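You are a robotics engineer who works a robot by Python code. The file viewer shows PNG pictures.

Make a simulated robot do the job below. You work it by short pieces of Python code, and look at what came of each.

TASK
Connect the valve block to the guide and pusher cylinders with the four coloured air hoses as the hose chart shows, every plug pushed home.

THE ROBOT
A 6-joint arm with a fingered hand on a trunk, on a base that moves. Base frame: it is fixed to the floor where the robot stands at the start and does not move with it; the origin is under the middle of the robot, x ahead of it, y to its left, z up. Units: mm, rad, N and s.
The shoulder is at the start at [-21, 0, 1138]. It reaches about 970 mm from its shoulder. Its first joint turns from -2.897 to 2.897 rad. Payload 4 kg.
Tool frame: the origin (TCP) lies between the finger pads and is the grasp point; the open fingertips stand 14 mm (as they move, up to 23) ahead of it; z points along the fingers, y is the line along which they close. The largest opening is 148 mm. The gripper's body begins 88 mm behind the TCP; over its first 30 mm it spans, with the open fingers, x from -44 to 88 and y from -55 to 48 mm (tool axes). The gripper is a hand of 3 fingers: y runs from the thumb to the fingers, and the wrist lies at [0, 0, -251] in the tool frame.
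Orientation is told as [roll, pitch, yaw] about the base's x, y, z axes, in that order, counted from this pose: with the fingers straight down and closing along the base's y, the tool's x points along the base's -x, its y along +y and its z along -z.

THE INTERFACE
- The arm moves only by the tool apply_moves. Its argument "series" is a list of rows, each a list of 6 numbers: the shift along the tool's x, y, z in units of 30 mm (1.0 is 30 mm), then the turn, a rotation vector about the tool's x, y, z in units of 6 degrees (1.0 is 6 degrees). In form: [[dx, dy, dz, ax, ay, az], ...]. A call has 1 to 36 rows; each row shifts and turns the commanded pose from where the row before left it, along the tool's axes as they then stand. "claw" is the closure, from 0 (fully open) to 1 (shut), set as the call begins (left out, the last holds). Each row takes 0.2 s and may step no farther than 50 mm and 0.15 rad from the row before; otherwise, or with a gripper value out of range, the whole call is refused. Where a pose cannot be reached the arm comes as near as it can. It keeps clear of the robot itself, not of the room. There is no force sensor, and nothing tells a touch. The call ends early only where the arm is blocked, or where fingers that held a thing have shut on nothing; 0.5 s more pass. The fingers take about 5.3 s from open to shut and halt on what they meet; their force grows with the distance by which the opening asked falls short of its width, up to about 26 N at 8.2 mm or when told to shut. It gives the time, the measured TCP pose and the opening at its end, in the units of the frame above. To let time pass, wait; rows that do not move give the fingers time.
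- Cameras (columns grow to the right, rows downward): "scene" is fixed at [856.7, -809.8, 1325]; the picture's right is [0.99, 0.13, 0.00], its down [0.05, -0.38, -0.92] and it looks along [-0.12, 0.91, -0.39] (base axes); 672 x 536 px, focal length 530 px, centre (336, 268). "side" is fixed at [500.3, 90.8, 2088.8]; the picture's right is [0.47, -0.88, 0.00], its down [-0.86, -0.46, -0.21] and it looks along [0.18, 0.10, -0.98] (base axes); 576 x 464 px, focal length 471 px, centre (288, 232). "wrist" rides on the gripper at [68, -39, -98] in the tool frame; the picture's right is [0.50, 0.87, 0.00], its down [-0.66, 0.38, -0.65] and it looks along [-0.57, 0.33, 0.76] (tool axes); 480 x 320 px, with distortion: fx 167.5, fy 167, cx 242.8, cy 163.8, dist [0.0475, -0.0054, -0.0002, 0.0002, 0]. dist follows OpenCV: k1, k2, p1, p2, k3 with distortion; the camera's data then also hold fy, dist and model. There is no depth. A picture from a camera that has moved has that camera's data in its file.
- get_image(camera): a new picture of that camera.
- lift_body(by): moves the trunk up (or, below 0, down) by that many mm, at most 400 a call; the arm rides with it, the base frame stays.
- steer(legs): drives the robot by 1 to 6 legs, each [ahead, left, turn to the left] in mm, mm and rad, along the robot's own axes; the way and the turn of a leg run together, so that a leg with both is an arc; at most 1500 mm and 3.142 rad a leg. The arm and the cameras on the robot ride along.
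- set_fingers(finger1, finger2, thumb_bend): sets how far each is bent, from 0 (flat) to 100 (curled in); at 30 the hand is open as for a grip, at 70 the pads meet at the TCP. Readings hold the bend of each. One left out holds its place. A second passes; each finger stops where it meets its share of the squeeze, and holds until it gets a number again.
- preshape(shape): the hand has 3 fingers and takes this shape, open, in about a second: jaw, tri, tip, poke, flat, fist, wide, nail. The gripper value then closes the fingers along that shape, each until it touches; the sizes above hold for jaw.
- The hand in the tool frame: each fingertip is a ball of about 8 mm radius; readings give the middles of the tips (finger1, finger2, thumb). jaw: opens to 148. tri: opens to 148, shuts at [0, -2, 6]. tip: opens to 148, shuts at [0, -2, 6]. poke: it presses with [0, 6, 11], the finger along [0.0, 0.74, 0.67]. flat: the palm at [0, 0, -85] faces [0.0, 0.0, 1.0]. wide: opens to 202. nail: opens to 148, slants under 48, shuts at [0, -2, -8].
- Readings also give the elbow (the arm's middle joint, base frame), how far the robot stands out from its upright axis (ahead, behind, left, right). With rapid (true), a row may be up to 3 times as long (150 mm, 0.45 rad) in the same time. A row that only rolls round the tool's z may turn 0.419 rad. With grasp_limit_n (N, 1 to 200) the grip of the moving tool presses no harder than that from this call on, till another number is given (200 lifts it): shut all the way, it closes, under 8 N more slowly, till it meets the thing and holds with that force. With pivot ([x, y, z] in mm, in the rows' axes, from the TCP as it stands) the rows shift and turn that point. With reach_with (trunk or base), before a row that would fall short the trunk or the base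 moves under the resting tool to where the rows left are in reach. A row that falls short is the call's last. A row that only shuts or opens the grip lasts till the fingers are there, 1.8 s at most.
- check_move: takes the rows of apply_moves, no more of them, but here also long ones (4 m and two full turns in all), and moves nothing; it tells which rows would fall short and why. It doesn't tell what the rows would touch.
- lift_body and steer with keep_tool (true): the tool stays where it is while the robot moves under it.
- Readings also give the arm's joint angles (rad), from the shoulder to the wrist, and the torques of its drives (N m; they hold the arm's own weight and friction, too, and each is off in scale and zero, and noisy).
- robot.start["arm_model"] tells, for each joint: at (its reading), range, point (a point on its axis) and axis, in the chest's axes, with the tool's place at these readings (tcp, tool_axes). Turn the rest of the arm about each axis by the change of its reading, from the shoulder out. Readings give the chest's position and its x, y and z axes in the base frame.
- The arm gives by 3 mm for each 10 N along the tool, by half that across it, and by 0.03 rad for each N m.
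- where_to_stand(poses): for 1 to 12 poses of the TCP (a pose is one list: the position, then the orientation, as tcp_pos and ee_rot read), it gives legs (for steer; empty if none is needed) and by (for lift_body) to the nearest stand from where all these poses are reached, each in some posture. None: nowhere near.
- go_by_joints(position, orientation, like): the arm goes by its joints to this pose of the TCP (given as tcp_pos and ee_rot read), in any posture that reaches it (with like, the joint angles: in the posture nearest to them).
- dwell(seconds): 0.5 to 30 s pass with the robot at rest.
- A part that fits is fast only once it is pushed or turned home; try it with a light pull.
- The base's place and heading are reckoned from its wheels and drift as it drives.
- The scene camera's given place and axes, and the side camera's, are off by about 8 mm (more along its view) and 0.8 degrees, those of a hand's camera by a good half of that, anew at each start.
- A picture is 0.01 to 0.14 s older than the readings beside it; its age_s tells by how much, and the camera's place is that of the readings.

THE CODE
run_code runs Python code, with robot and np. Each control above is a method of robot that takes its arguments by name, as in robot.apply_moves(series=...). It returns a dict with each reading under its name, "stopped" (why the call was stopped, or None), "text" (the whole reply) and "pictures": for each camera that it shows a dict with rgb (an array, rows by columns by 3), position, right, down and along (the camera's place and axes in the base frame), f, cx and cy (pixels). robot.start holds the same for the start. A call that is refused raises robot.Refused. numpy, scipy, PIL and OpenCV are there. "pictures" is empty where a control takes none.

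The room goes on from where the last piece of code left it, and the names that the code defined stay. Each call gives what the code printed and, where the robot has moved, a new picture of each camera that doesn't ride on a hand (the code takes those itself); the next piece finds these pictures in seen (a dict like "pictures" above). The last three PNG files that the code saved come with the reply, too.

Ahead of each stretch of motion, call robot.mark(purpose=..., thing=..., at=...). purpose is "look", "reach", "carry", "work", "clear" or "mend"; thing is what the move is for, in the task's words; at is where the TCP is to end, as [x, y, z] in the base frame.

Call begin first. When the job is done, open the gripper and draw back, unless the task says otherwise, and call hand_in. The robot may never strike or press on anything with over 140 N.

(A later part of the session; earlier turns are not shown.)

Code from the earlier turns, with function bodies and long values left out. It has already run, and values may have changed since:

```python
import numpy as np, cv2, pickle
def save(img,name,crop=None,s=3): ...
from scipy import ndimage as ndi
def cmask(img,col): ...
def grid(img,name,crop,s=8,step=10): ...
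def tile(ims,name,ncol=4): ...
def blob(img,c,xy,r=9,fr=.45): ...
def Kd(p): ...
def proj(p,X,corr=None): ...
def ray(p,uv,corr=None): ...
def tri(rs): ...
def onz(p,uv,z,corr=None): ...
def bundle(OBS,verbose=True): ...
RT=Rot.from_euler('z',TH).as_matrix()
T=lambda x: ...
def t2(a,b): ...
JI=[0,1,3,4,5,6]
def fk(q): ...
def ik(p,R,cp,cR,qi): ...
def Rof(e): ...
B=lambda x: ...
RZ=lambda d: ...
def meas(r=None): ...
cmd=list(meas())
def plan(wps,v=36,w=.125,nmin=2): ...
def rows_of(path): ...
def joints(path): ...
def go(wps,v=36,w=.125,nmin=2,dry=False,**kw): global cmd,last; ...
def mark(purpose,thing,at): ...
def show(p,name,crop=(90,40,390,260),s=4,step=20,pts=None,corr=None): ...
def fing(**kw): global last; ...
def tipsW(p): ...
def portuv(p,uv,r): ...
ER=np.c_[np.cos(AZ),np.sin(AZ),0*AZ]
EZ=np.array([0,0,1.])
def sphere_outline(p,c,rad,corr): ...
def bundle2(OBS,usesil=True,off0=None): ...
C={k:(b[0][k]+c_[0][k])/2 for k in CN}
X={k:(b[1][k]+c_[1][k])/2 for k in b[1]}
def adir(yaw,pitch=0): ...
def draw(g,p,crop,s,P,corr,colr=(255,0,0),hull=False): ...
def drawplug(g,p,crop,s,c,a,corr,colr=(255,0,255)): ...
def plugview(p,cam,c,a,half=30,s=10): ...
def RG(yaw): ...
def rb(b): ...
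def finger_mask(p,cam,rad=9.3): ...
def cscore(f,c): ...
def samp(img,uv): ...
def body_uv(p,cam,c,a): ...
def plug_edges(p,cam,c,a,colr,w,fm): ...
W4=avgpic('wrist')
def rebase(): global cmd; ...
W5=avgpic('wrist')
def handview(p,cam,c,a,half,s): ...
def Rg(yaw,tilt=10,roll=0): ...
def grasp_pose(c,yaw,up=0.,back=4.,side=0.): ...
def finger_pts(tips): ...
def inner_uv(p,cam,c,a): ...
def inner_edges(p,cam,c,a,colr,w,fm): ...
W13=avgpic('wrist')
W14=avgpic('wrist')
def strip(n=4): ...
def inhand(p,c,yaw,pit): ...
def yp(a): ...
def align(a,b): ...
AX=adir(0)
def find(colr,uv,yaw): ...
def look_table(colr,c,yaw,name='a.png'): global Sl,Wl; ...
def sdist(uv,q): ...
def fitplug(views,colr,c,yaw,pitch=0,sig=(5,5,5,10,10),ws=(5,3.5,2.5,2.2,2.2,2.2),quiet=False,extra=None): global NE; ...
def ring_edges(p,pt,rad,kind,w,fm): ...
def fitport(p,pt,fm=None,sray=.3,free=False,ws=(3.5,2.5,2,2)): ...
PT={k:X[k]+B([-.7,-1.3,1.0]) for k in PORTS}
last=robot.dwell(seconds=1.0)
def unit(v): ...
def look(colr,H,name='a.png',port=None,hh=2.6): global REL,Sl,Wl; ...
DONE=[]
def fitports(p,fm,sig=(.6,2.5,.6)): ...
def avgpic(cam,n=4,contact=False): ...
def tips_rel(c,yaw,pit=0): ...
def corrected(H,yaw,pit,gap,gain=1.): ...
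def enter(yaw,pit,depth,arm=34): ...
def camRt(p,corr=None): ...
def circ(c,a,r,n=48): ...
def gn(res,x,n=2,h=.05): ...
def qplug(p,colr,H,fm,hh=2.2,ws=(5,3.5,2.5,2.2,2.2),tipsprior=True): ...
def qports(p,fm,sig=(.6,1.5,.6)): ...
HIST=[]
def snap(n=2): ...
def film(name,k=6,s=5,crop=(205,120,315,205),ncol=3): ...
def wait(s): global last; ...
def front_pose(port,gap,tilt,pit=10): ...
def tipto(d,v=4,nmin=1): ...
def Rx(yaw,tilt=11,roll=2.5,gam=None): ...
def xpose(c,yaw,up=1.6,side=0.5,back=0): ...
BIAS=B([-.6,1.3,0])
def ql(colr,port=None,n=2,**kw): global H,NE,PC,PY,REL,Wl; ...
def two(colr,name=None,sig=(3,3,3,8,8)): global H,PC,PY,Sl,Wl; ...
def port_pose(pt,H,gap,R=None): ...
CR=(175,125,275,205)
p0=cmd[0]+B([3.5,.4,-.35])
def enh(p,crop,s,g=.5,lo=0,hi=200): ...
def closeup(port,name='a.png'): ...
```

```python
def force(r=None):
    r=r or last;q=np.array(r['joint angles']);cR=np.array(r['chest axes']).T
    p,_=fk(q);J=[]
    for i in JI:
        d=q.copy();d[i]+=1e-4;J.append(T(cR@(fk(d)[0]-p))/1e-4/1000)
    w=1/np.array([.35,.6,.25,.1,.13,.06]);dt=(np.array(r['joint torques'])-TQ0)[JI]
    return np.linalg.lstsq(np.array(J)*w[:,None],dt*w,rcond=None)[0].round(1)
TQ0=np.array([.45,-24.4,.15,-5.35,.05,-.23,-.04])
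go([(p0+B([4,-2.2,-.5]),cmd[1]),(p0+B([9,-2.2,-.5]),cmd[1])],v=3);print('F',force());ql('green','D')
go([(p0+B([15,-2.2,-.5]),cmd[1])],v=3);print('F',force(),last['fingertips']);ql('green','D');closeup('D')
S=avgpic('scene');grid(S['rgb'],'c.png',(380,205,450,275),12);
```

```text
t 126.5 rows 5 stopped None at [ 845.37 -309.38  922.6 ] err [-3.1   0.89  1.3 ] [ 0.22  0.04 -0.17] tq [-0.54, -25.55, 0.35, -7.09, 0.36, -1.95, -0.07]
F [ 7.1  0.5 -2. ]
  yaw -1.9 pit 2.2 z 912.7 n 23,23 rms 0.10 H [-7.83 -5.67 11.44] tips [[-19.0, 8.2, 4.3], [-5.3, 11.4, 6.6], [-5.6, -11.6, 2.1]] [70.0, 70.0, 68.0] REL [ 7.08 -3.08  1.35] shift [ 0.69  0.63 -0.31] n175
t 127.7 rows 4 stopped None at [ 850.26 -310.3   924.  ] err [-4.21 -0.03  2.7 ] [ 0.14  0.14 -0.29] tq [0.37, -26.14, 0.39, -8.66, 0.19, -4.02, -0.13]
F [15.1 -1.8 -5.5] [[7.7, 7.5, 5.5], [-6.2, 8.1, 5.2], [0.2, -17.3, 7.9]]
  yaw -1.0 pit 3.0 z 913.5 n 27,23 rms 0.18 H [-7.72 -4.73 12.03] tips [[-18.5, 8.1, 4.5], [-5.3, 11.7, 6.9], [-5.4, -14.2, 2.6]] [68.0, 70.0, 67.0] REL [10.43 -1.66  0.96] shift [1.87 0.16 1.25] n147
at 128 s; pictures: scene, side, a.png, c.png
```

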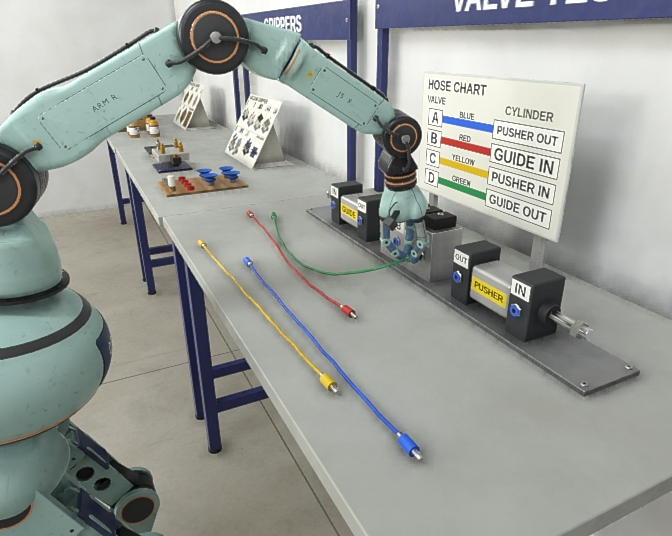

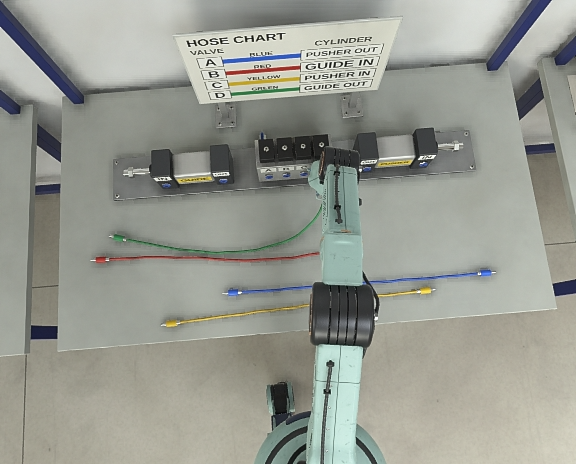

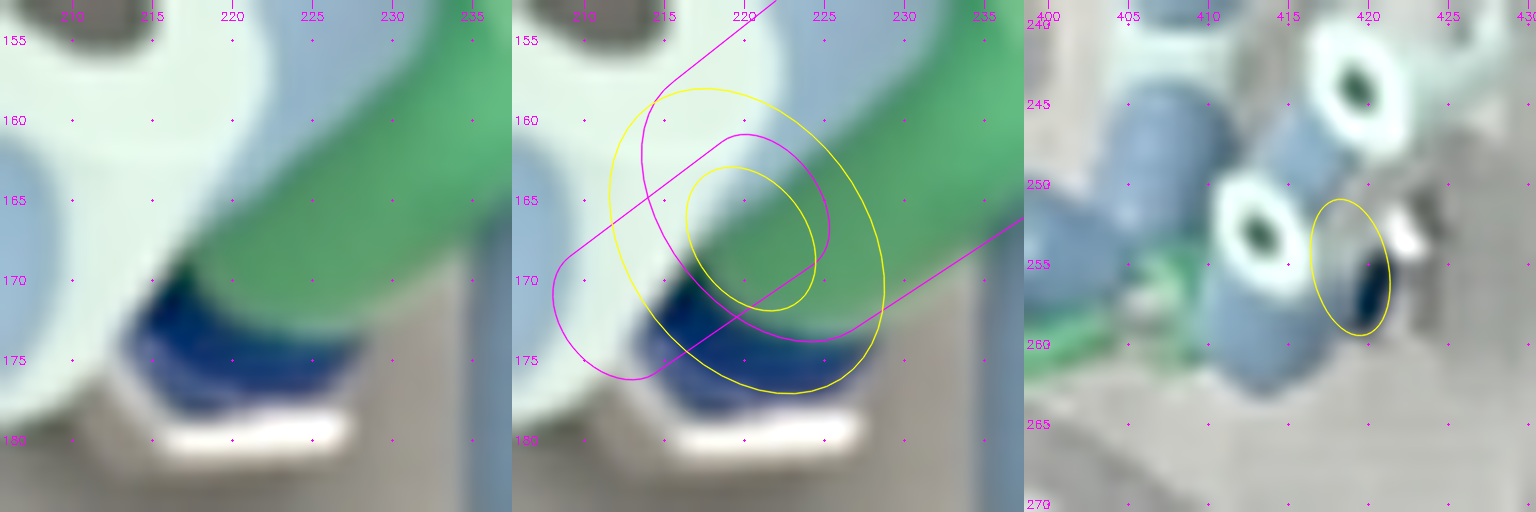

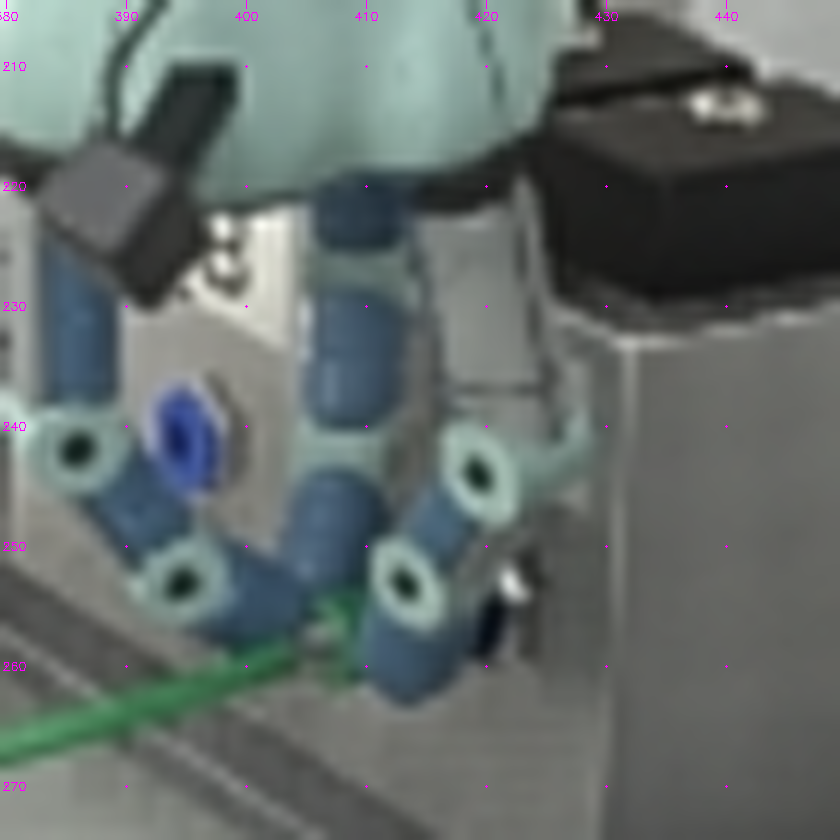

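```python
go([(p0+B([18.5,-2.0,.5]),cmd[1])],v=2);print('F',force(),last['fingertips']);ql('green','D');closeup('D','b.png')
if force()[0]<24:
    go([(p0+B([21.5,-2.0,.5]),cmd[1])],v=2);print('F',force(),last['fingertips']);ql('green','D')
closeup('D')
show(Wl,'c.png',(150,120,330,300),5);
```

```text
t 128.6 rows 4 stopped None at [ 850.69 -308.91  923.8 ] err [-7.28  1.16  1.5 ] [ 0.21  0.33 -0.21] tq [0.08, -28.02, 0.26, -10.15, 0.13, -5.45, -0.14]
F [20.4 -2.5 -6. ] [[9.2, 6.0, 5.5], [-5.0, 5.6, 4.5], [-0.7, -17.3, 8.0]]
  yaw -0.4 pit 4.2 z 911.8 n 25,20 rms 0.09 H [-6.03 -5.97 12.78] tips [[-18.2, 8.0, 5.7], [-4.5, 10.6, 8.5], [-3.3, -12.5, 3.7]] [68.0, 71.0, 66.0] REL [11.19 -1.22  1.01] shift [ 0.31 -0.23  0.08] n129
t 129.5 rows 4 stopped None at [ 852.41 -308.84  922.6 ] err [-8.56  1.23  0.3 ] [ 0.26  0.63 -0.31] tq [-0.76, -28.74, 0.17, -12.17, 0.5, -7.77, -0.27]
F [30.  -2.2 -9.7] [[9.7, 5.3, 6.0], [-4.5, 7.2, 4.7], [-0.7, -17.3, 8.0]]
  yaw 0.2 pit 2.3 z 912.3 n 28,19 rms 0.11 H [-4.32 -6.01 11.19] tips [[-16.6, 8.0, 3.3], [-3.5, 12.6, 6.8], [-1.6, -12.0, 2.3]] [68.0, 71.0, 66.0] REL [10.49 -1.1   0.9 ] shift [ 0.38 -0.55 -0.19] n121
at 130 s; pictures: scene, side, b.png, a.png, c.png
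```

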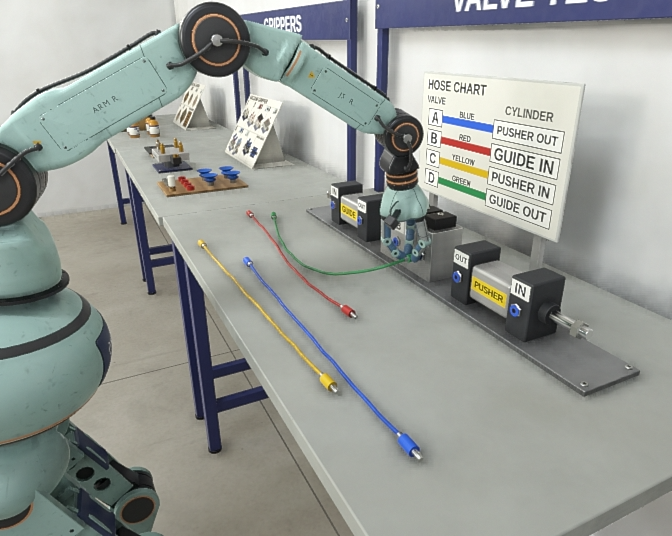

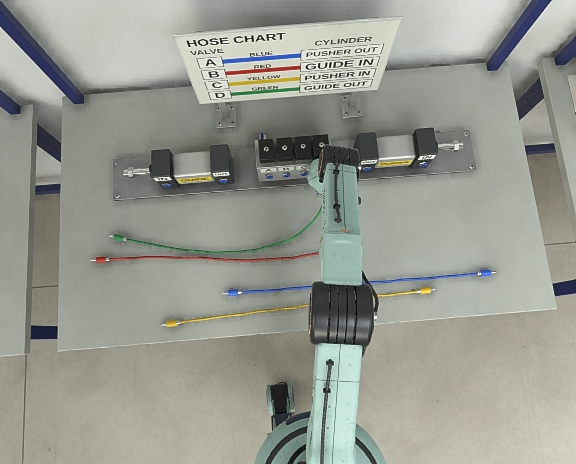

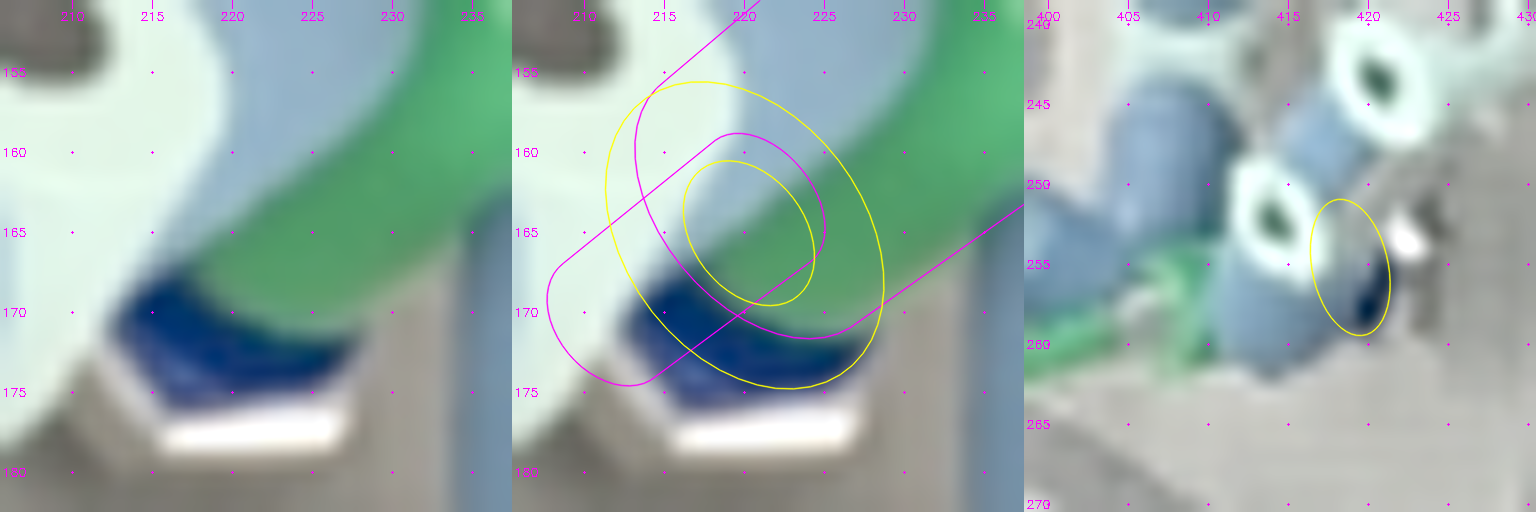

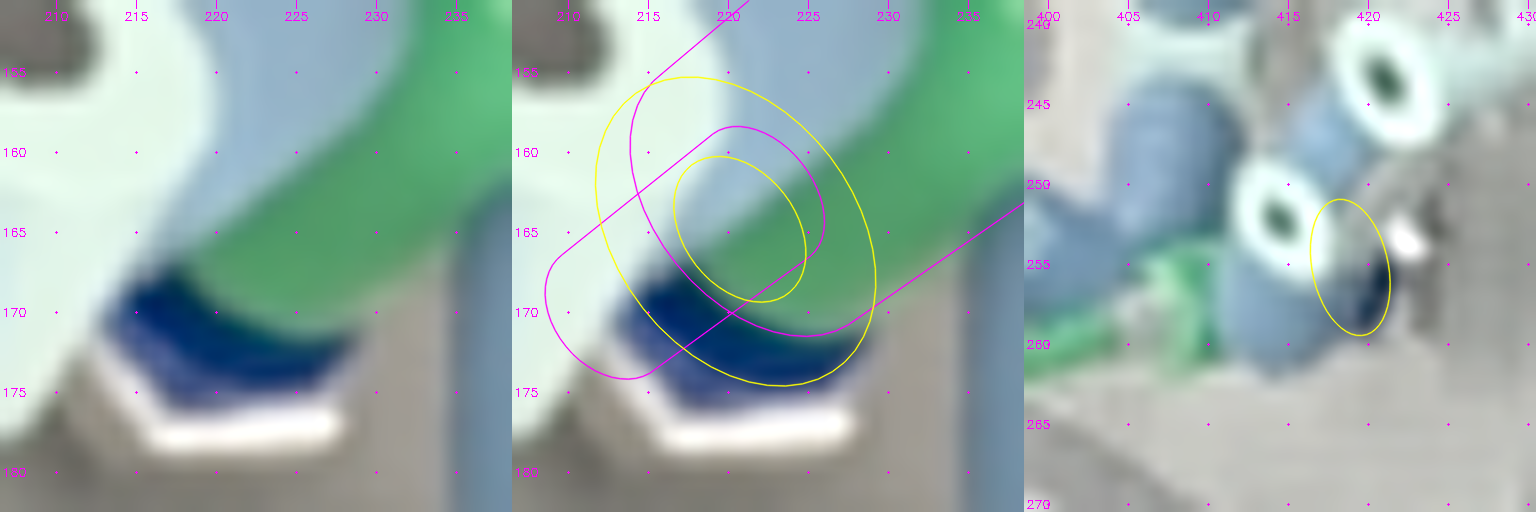

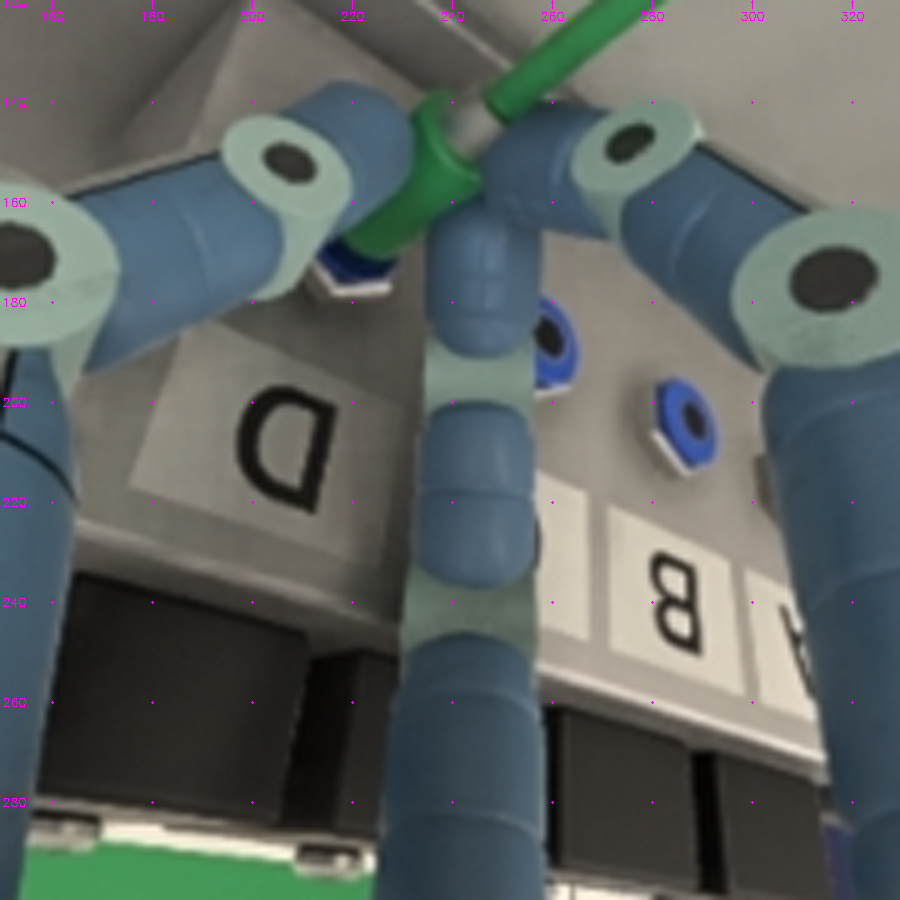

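```python
go([(p0+B([7.5,-1.8,.5]),cmd[1])],v=4);print('F',force(),last['fingertips']);ql('green','D');closeup('D')
```

```text
t 131.0 rows 6 stopped None at [ 849.63 -307.62  921.9 ] err [ 2.65  2.25 -0.4 ] [ 0.03 -0.18  0.25] tq [2.12, -23.17, 0.11, -3.5, -0.69, 1.35, -0.05]
F [-6.9 -2.2  1.4] [[8.0, 6.2, 6.0], [-4.9, 5.8, 6.2], [-0.7, -17.3, 8.0]]
  yaw -1.0 pit 2.3 z 912.1 n 26,24 rms 0.10 H [-6.24 -6.94 11.57] tips [[-17.6, 9.2, 3.4], [-5.1, 11.8, 5.4], [-3.4, -11.5, 2.4]] [69.0, 70.0, 66.0] REL [10.46 -1.44  0.98] shift [ 0.04 -0.27 -0.54] n122
at 131 s; pictures: scene, side, a.png
```

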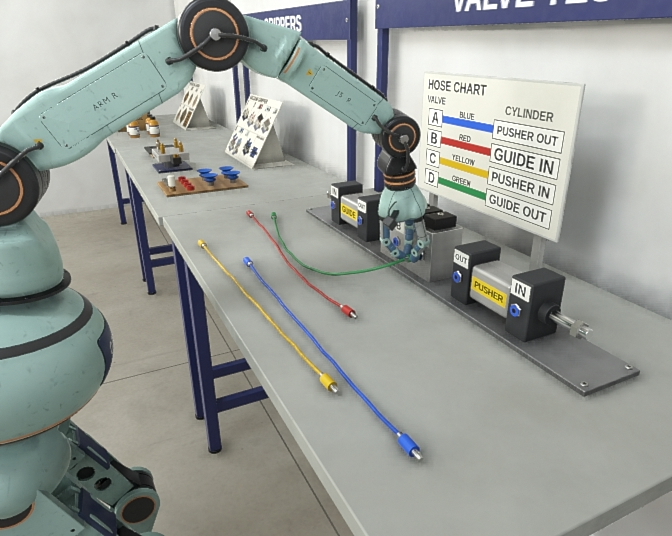

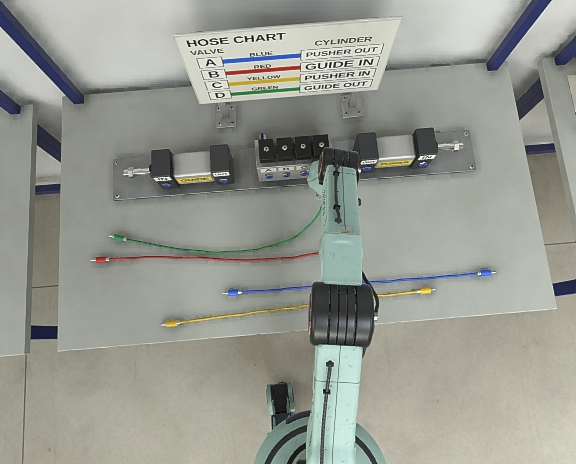

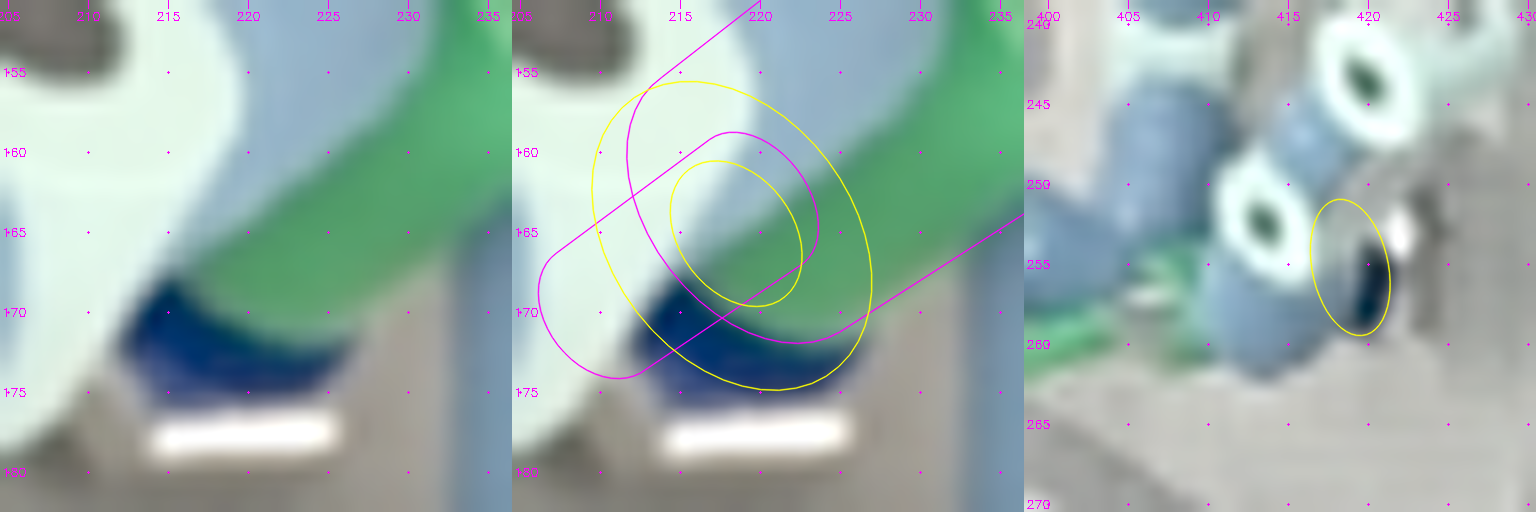

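```python
go([(p0+B([5.2,-1.2,.3]),cmd[1])],v=4,nmin=1);F=force();print('F',F,last['fingertips']);ql('green','D')
if F[0]<-10 and REL[0]>9:
    go([(p0+B([10.6,-1.0,.3]),cmd[1])],v=6,nmin=2);print('F',force())
    mark('clear','green hose plug in valve port D',cmd[0]+B([-25,0,35]))
    fing(finger1=68,finger2=68,thumb_bend=56)
    go([(cmd[0]+B([-4,3.5,3]),cmd[1]),(cmd[0]+B([-16,4,26]),cmd[1])],v=10);print(last['fingertips'])
    DONE.append('D')
    W=avgpic('wrist');S=avgpic('scene');D_=avgpic('side')
    c,yaw,pit,ims=fitplug([(W,'wrist'),(S,'scene')],'green',PT['D']-15*AX,0,0,(3,3,3,5,5));print(T(c-PT['D']))
    fitplug([(W,'wrist')],'green',PT['D']-15*AX,0,0,(3,3,3,5,5));print(T(PT['D']))
    tile(ims+[grid(S['rgb'],None,(395,238,435,278),14)],'a.png',3)
```

```text
t 131.5 rows 2 stopped None at [ 848.18 -306.91  923.5 ] err [3.5  2.36 1.4 ] [-0.04 -0.37  0.22] tq [1.65, -23.27, 0.35, -2.97, -0.6, 1.92, -0.01]
F [-9.2 -1.3  2.5] [[8.2, 4.9, 6.4], [-4.9, 5.8, 6.2], [-0.7, -17.3, 8.0]]
  yaw -1.9 pit 2.9 z 912.7 n 26,21 rms 0.10 H [-6.71 -7.21 11.81] tips [[-18.1, 7.8, 3.3], [-5.8, 11.8, 5.6], [-3.8, -11.5, 2.6]] [70.0, 70.0, 66.0] REL [ 9.58 -2.43  1.64] shift [-0.24  0.47 -0.35] n115
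at 132 s; pictures: scene, side
```

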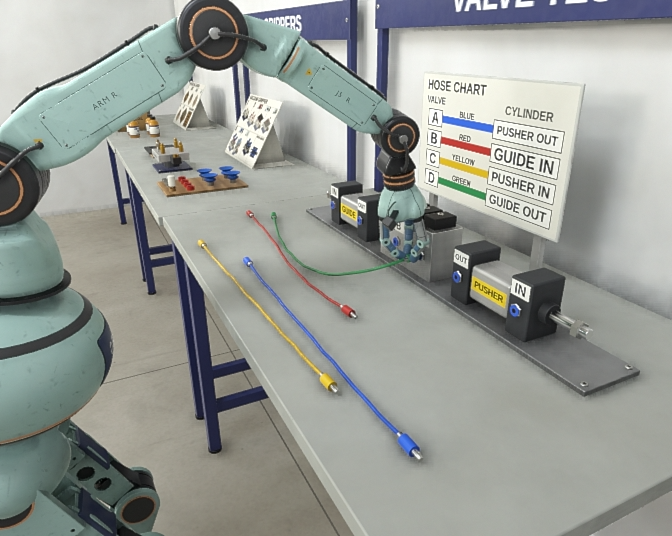

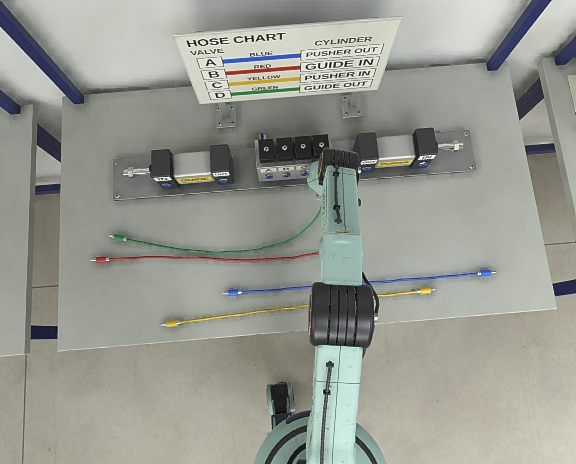

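```python
def depth_ray():
    W,c_,a_,pt=HIST[-1];f=c_+13*a_;v=T(unit(f-camRt(W,C['wrist'])[1]));d=T(f-pt);s=-(d[1:]@v[1:])/(v[1:]@v[1:]);return (d+s*v+[14,0,0]).round(1)
ims=[];ref=None
for W,c_,a_,pt in HIST[-6:]:
    g=cv2.resize(W['rgb'].astype(np.float32),None,fx=10,fy=10,interpolation=cv2.INTER_CUBIC)
    sub=g[1700:1900,2050:2350].min(2);m=np.clip(sub-.75*sub.max(),0,None);m[:55]=0;m[:,:70]*= (np.arange(200)[:,None]>110)
    yy,xx=ndi.center_of_mass(m);x=int(xx+2050);y=int(yy+1700)
    col_=g[y-160:y,x+20:x+40].mean(1);s=col_[:,1]-col_[:,2];k=np.where(s>0.5*(s.max()+s.min()))[0];k=k[k<np.argmin(s)].max()
    print(x/10,y/10,'edge to nut px',(160-k)/10)
    ims.append(np.clip(255*(np.clip(g[y-250:y+60,x-150:x+200],0,255)/200)**.7,0,255).astype(np.uint8))
tile(ims,'a.png',3)
```

```text
220.6 180.7 edge to nut px 6.8
223.1 180.0 edge to nut px 6.2
222.5 177.8 edge to nut px 6.1
222.7 177.7 edge to nut px 6.1
220.5 178.1 edge to nut px 6.0
220.4 178.1 edge to nut px 6.0
at 132 s; pictures: a.png
```

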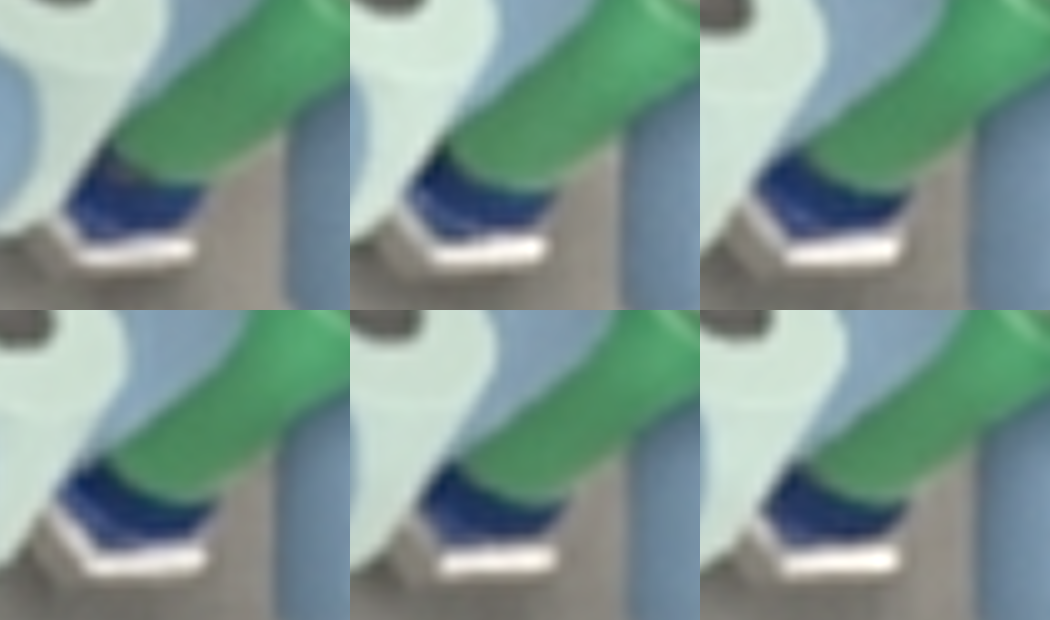

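```python
go([(p0+B([10.6,-0.6,.4]),cmd[1])],v=6,nmin=2);print('F',force())
mark('clear','green hose plug in valve port D',cmd[0]+B([-16,4,26]))
fing(finger1=68,finger2=68,thumb_bend=56)
go([(cmd[0]+B([-4,3.5,3]),cmd[1]),(cmd[0]+B([-16,4,26]),cmd[1])],v=10);print(last['fingertips'])
DONE.append('D')
W=avgpic('wrist');S=avgpic('scene');D_=avgpic('side')
c,yaw,pit,ims=fitplug([(W,'wrist'),(S,'scene')],'green',PT['D']-15*AX,0,0,(3,3,3,5,5));print(T(c-PT['D']))
fitplug([(W,'wrist')],'green',PT['D']-15*AX,0,0,(3,3,3,5,5));print(T(PT['D']))
tile(ims+[grid(S['rgb'],None,(395,238,435,278),14)],'a.png',3)
u,v=proj(W,PT['D'],C['wrist']).round().astype(int);crop=(u-20,v-30,u+35,v+20);g=enh(W,crop,14,.8,0,230);g2=g.copy();drawplug(g2,W,crop,14,c,adir(yaw,pit),C['wrist']);draw(g2,W,crop,14,circ(PT['D'],AX,8.9),C['wrist'],(255,255,0));tile([g,g2],'b.png',2)
```

```text
t 132.6 rows 3 stopped None at [ 848.41 -307.66  923.2 ] err [-1.67  1.01  1.  ] [-0.05 -0.08  0.12] tq [0.44, -23.02, 0.16, -5.18, -0.02, -0.93, -0.02]
F [ 3.2 -0.5 -3.7]
t 133.9 bend [68.0, 69.0, 55.0] tips [[7.5, 6.5, 7.2], [-7.0, 9.5, 5.5], [0.3, -39.5, 7.3]] w 32.4 stopped None err [-1.84  1.48  0.5 ]
t 135.4 rows 6 stopped None at [ 834.56 -303.98  948.8 ] err [0.49 0.69 0.6 ] [-0.09 -0.15  0.17] tq [0.01, -23.11, 0.35, -5.42, -0.07, -0.16, 0.01]
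[[9.9, 7.0, 6.4], [-10.1, 6.3, 6.0], [0.1, -33.9, 6.2]]
plug [ 859.23 -310.06  911.06   -1.4     4.9 ] n [59, 23] 28 rms px 0.25 sig [0.53 0.27 0.5  0.71 0.91]
[-16.28   1.21  -1.66]
plug [ 861.87 -308.98  908.71   -2.2     6.78] n [57] 29 rms px 0.23 sig [1.09 0.52 1.06 0.8  1.28]
[ 875.51 -311.27  912.72]
at 135 s; pictures: scene, side, a.png, b.png
```

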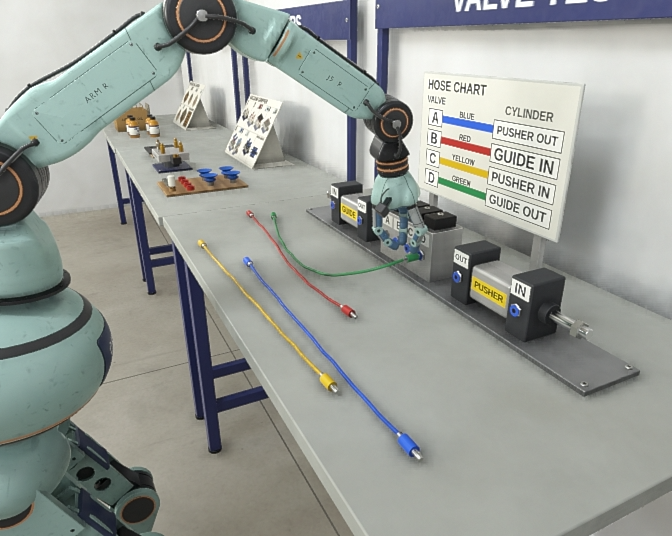

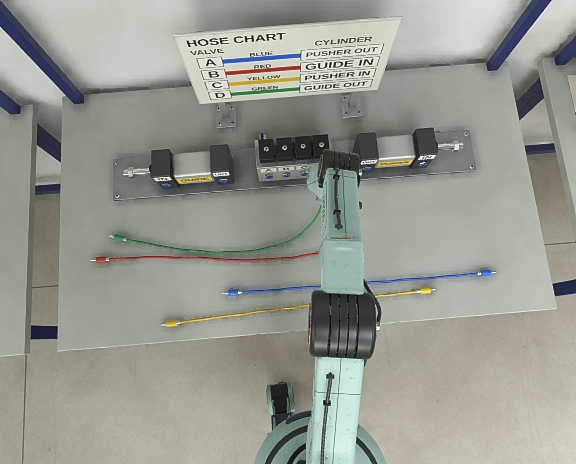

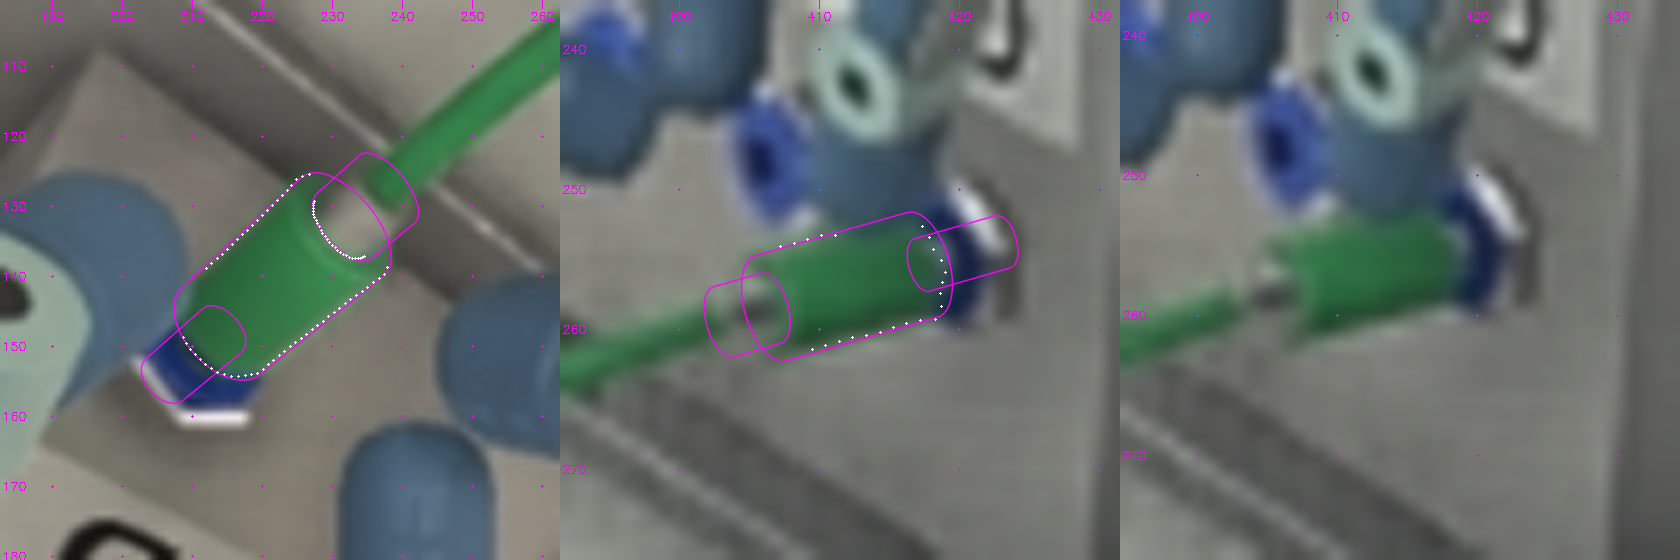

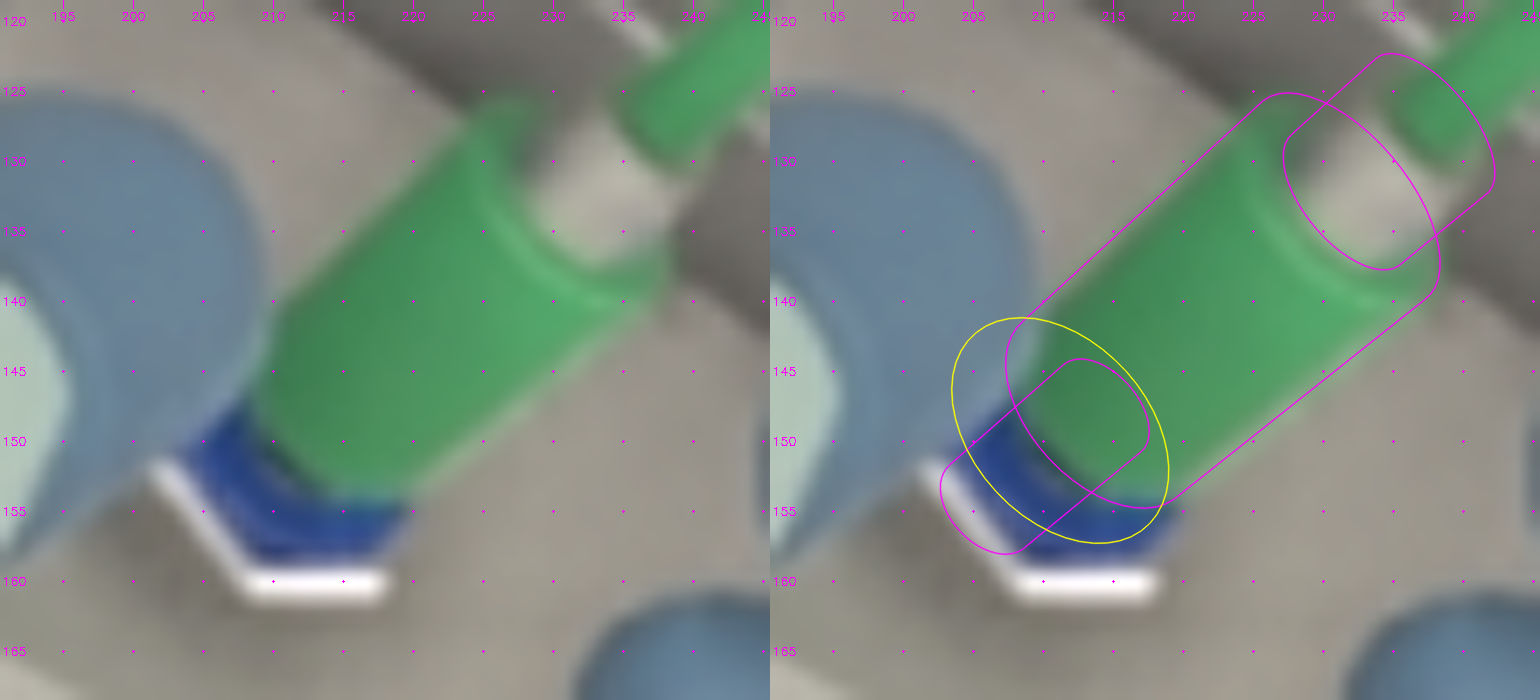

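```python
PM=dict(r=8.,h=13.,rf=5.3,hf=13.)
def body_uv(p,cam,c,a):
    r,h=PM['r'],PM['h']
    return proj(p,np.r_[circ(c-a*h,a,r-.6),circ(c-a*(h-.7),a,r),circ(c+a*(h-.7),a,r),circ(c+a*h,a,r-.6)],C[cam])
def inner_uv(p,cam,c,a): return proj(p,circ(c-a*PM['hf'],a,PM['rf'],72),C[cam])
XI=[i for i,h in enumerate(HIST) if h[0]['tips'][2][2]>0];print(XI)
sets=[(W4,[730.8,-559],-90.5),(W5,[730.8,-560],-90.5),(W13,[707.8,-530],-80.6),(W14,[708,-528.8],-80.4),(HIST[XI[0]][0],[811,-361.8],-56)]
data=[]
for W_,c0,y0 in sets:
    c_,y_,p_,_=fitplug([(W_,'wrist')],'green',B(c0+[857.6]),y0,0,(5,5,.1,20,.1),quiet=True);fm=finger_mask(W_,'wrist');a_=adir(y_)
    data.append((W_,T(c_),y_,plug_edges(W_,'wrist',c_,a_,'green',2.2,fm),inner_edges(W_,'wrist',c_,a_,'green',2.2,fm)))
def res(x):
    PM.update(r=x[0],h=x[1],rf=x[2],hf=x[3]);r=[np.array([(x[3]-x[1])/.4,(x[2]-5.3)/.3])]
    for (W_,_,_,E,I),y in zip(data,x[4:].reshape(-1,3)):
        c_=B([y[0],y[1],857.6]);a_=adir(y[2]);r+=[sdist(body_uv(W_,'wrist',c_,a_),E[:,:2])/.3,sdist(inner_uv(W_,'wrist',c_,a_),I[:,:2])/.3]
    return np.concatenate(r)
x,r_=gn(res,np.r_[8,13,5.3,13,np.ravel([[d[1][0],d[1][1],d[2]] for d in data])],6,.02);res(x);print(PM,np.sqrt(np.mean(r_**2))*.3)
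for i in XI[2:]:
    W_,c_,a_,pt=HIST[i];Hh=(np.array([-7.8,-5,11.8]),unit([-.96,-.2,.18]))
    c_,y_,p_,n,ni,rms=qplug(W_,'green',Hh,finger_mask(W_,'wrist'),tipsprior=False,ws=(3.5,2.5,2.2,2.2,2.2))
    print(i,inhand(W_,c_,y_,p_)[0],round(y_,1),round(p_,1),round(c_[2],1),round(rms,2),None if pt is None else T(c_+27*adir(y_,p_)-pt))
W_=HIST[-3][0];print([T(W_['tool'][0]+ch@W_['tool'][1].T).round(0).tolist() for ch in finger_pts(W_['tips'])])
print('solenoid top front right',t2((434.5,220),(328.5,153.5)))
```

```text
[5, 6, 7, 8, 9, 10, 11, 12, 13, 14, 15, 16, 17, 18, 19, 20, 21, 22, 23]
{'r': np.float64(7.957600875122075), 'h': np.float64(13.253219839472736), 'rf': np.float64(5.246783394186785), 'hf': np.float64(13.20913374885038)} 0.2663707818041943
7 [-5.87 -5.33  8.92] -57.4 -2.2 860.7 0.24 None
8 [-5.91 -5.31  9.  ] -57.8 -2.5 869.1 0.25 None
9 [-6.32 -5.11  9.57] -57.7 -2.3 868.6 0.23 None
10 [-8.31 -4.65 11.85] -1.1 1.5 911.0 0.13 [-7.99 -1.43  0.05]
11 [-8.15 -4.69 11.65] -1.3 1.4 910.9 0.15 [-8.15 -1.72 -0.16]
12 [-6.95 -5.12 10.35] -0.1 -0.6 913.3 0.11 [-4.46 -0.69  0.68]
13 [-7.64 -4.28 12.39] 2.2 0.6 911.5 0.08 [-0.02  0.97 -0.29]
14 [-7.29 -4.86 11.5 ] 1.1 0.3 911.7 0.06 [-0.08  1.23 -0.13]
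15 [-7.33 -4.91 11.37] 2.4 -0.2 911.5 0.13 [-0.29  1.05 -0.21]
16 [-7.52 -5.13 11.29] 1.4 0.5 912.2 0.1 [-1.74 -0.68  0.39]
17 [-7.97 -5.61 11.71] -1.0 1.2 911.7 0.09 [ 2.25 -2.3   0.4 ]
18 [-7.64 -5.77 11.14] -1.2 1.5 913.0 0.1 [ 6.88 -2.94  1.26]
19 [-7.69 -4.77 11.92] -0.4 2.4 913.6 0.18 [10.41 -1.42  0.79]
20 [-5.9  -6.04 12.54] 0.3 3.3 912.0 0.09 [11.07 -1.03  0.8 ]
21 [-4.68 -5.87 11.53] 0.9 2.1 912.1 0.12 [10.87 -0.56  0.52]
22 [-6.48 -6.87 11.79] -0.3 1.9 911.9 0.1 [10.73 -1.    0.64]
23 [-6.76 -7.19 11.79] -1.1 2.2 912.7 0.11 [ 9.65 -2.06  1.36]
[[[801.0, -302.0, 1003.0], [805.0, -298.0, 954.0], [825.0, -301.0, 927.0], [843.0, -305.0, 915.0]], [[863.0, -289.0, 1016.0], [873.0, -282.0, 968.0], [866.0, -290.0, 936.0], [856.0, -300.0, 919.0]], [[844.0, -350.0, 1008.0], [855.0, -356.0, 961.0], [856.0, -336.0, 934.0], [858.0, -325.0, 915.0]]]
solenoid top front right [ 897.52 -326.38  989.26]
at 135 s; pictures: none, as the robot has not moved
```

```python
PM.update(r=7.95,h=13.2,rf=5.25,hf=13.15)
def xpose3(c,yaw,tilt,up,side=0.,back=0,roll=0):
    R=Rx(yaw,tilt,roll);F=RT@RZ(yaw)
    return c+F@np.array([-19.3-back,12.5+side,up])-R@(ER[0]*8.7+EZ*6.2)-BIAS,R
cD=c.copy();S_before=S
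tg=xpose3(cD,-1,24,-3,-3,-.5)
mark('mend','green hose plug in valve port D',tg[0])
go([xpose3(cD,-1,22,12,0,1),xpose3(cD,-1,24,-3,-2,-.5)],v=10)
H=inhand({'tool':(cmd[0]+BIAS,cmd[1])},cD,-1,4);ql('green','D');TQ0=np.array(last['joint torques'])
fing(finger1=72,finger2=72,thumb_bend=68);print('F',force())
H=inhand({'tool':meas()},cD,-1,4);ql('green','D');film('b.png',2,7,CR,2)
```

```text
t 137.1 rows 6 stopped None at [ 845.17 -302.55  916.7 ] err [-0.89  1.18 -0.32] [ 0.04 -0.09 -0.05] tq [0.33, -22.35, 0.15, -4.96, 0.04, -0.62, -0.07]
  yaw 0.1 pit 4.6 z 909.7 n 59,25 rms 0.19 H [-10.12  -7.91  12.73] tips [[-22.7, 12.0, -1.4], [-4.1, 14.1, 5.6], [-8.4, -27.1, 4.2]] [68.0, 68.0, 56.0] REL [12.32  0.72  0.01] shift [-0.31  1.34 -0.85] n263
t 138.2 bend [70.0, 70.0, 67.0] tips [[6.3, 6.0, 6.5], [-5.5, 6.1, 5.7], [0.2, -17.8, 8.9]] w 10.5 stopped None err [ 0.18 -0.47 -0.32]
F [ 2.1  2.  -0.5]
  yaw -3.2 pit 3.5 z 910.7 n 25,14 rms 0.11 H [-9.19 -7.06 11.17] tips [[-18.3, 9.8, -1.7], [-7.7, 12.1, 3.1], [-7.4, -12.4, -0.6]] [70.0, 70.0, 67.0] REL [ 9.92 -1.01  0.46] shift [ 0.82  1.48 -0.87] n242
at 138 s; pictures: scene, side, b.png
```

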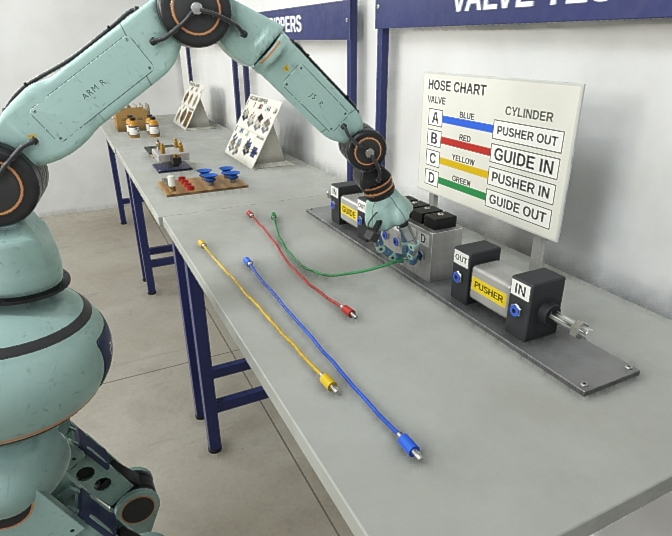

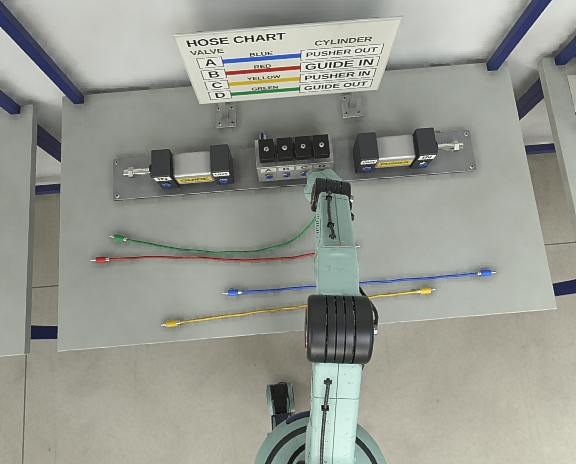

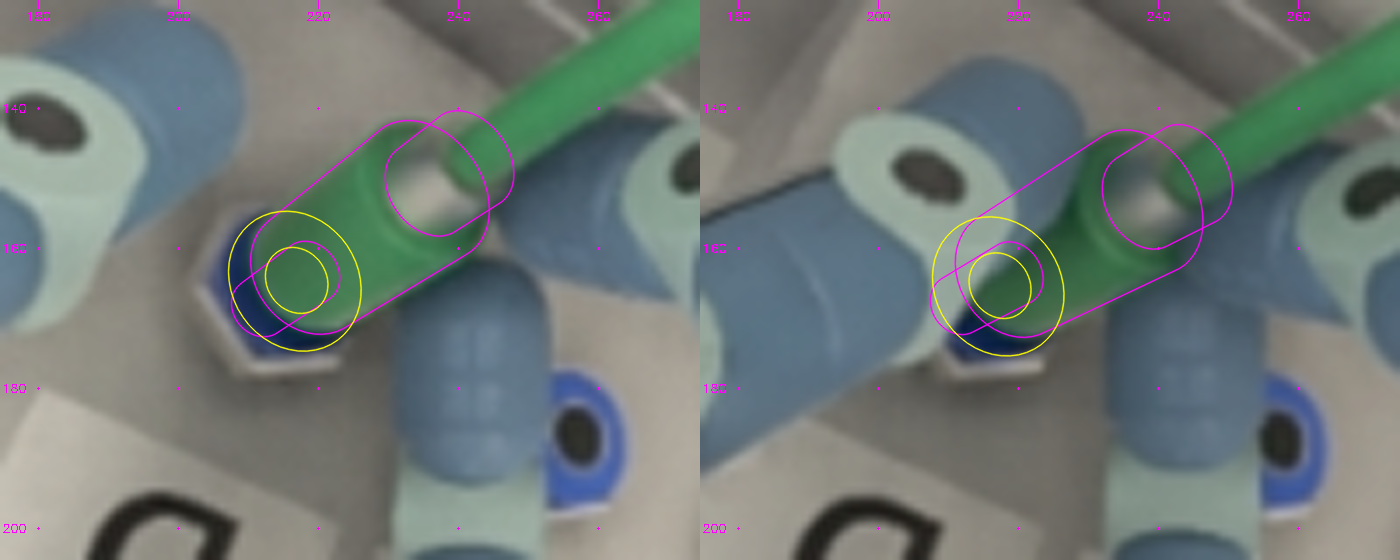

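```python
TQ0=np.array([.33,-22.35,.15,-4.96,.04,-.62,-.07]);p1=cmd[0].copy();Sa=avgpic('scene')
mark('work','green hose plug into valve port D',p1+B([3,0,0]))
for d in(5,11):
    go([(p1+B([d,-1,.8]),cmd[1])],v=2.5);print('F',force(),last['fingertips']);ql('green','D')
Sb=avgpic('scene');film('b.png',3,6,CR,3)
tile([grid(s['rgb'],None,(385,238,430,273),16) for s in(Sa,Sb)],'a.png',2)
```

```text
t 139.1 rows 4 stopped None at [ 846.48 -303.65  916.5 ] err [-4.58  1.09 -1.32] [ 0.02  0.37 -0.08] tq [-0.93, -25.12, 0.17, -8.2, 0.15, -3.09, -0.13]
F [10.2  0.4 -1.3] [[8.6, 5.6, 5.0], [-6.1, 5.2, 4.0], [-0.2, -19.0, 7.8]]
  yaw -2.4 pit 0.0 z 912.9 n 25,18 rms 0.15 H [-6.67 -7.76  7.63] tips [[-17.0, 10.4, -4.5], [-4.1, 12.6, 2.3], [-3.9, -12.2, -2.0]] [70.0, 71.0, 66.0] REL [ 7.56 -1.54  0.97] shift [ 0.72  1.24 -0.77] n249
t 140.3 rows 5 stopped None at [ 853.21 -304.7   917.6 ] err [-3.85  0.04 -0.22] [ 0.02  0.43 -0.08] tq [-0.81, -26.83, 0.13, -9.51, 0.32, -4.21, -0.27]
F [14.2 -0.  -1.2] [[8.6, 5.6, 5.0], [-5.3, 5.3, 4.1], [-0.2, -19.0, 7.8]]
  yaw -5.6 pit 4.2 z 915.7 n 17,19 rms 0.36 H [-5.97 -9.29  5.19] tips [[-16.8, 11.2, -5.3], [-4.3, 14.0, 0.1], [-2.2, -10.7, -3.9]] [70.0, 71.0, 66.0] REL [10.88 -5.05  5.28] shift [ 2.15  0.41 -0.35] n266
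at 140 s; pictures: scene, side, b.png, a.png
```

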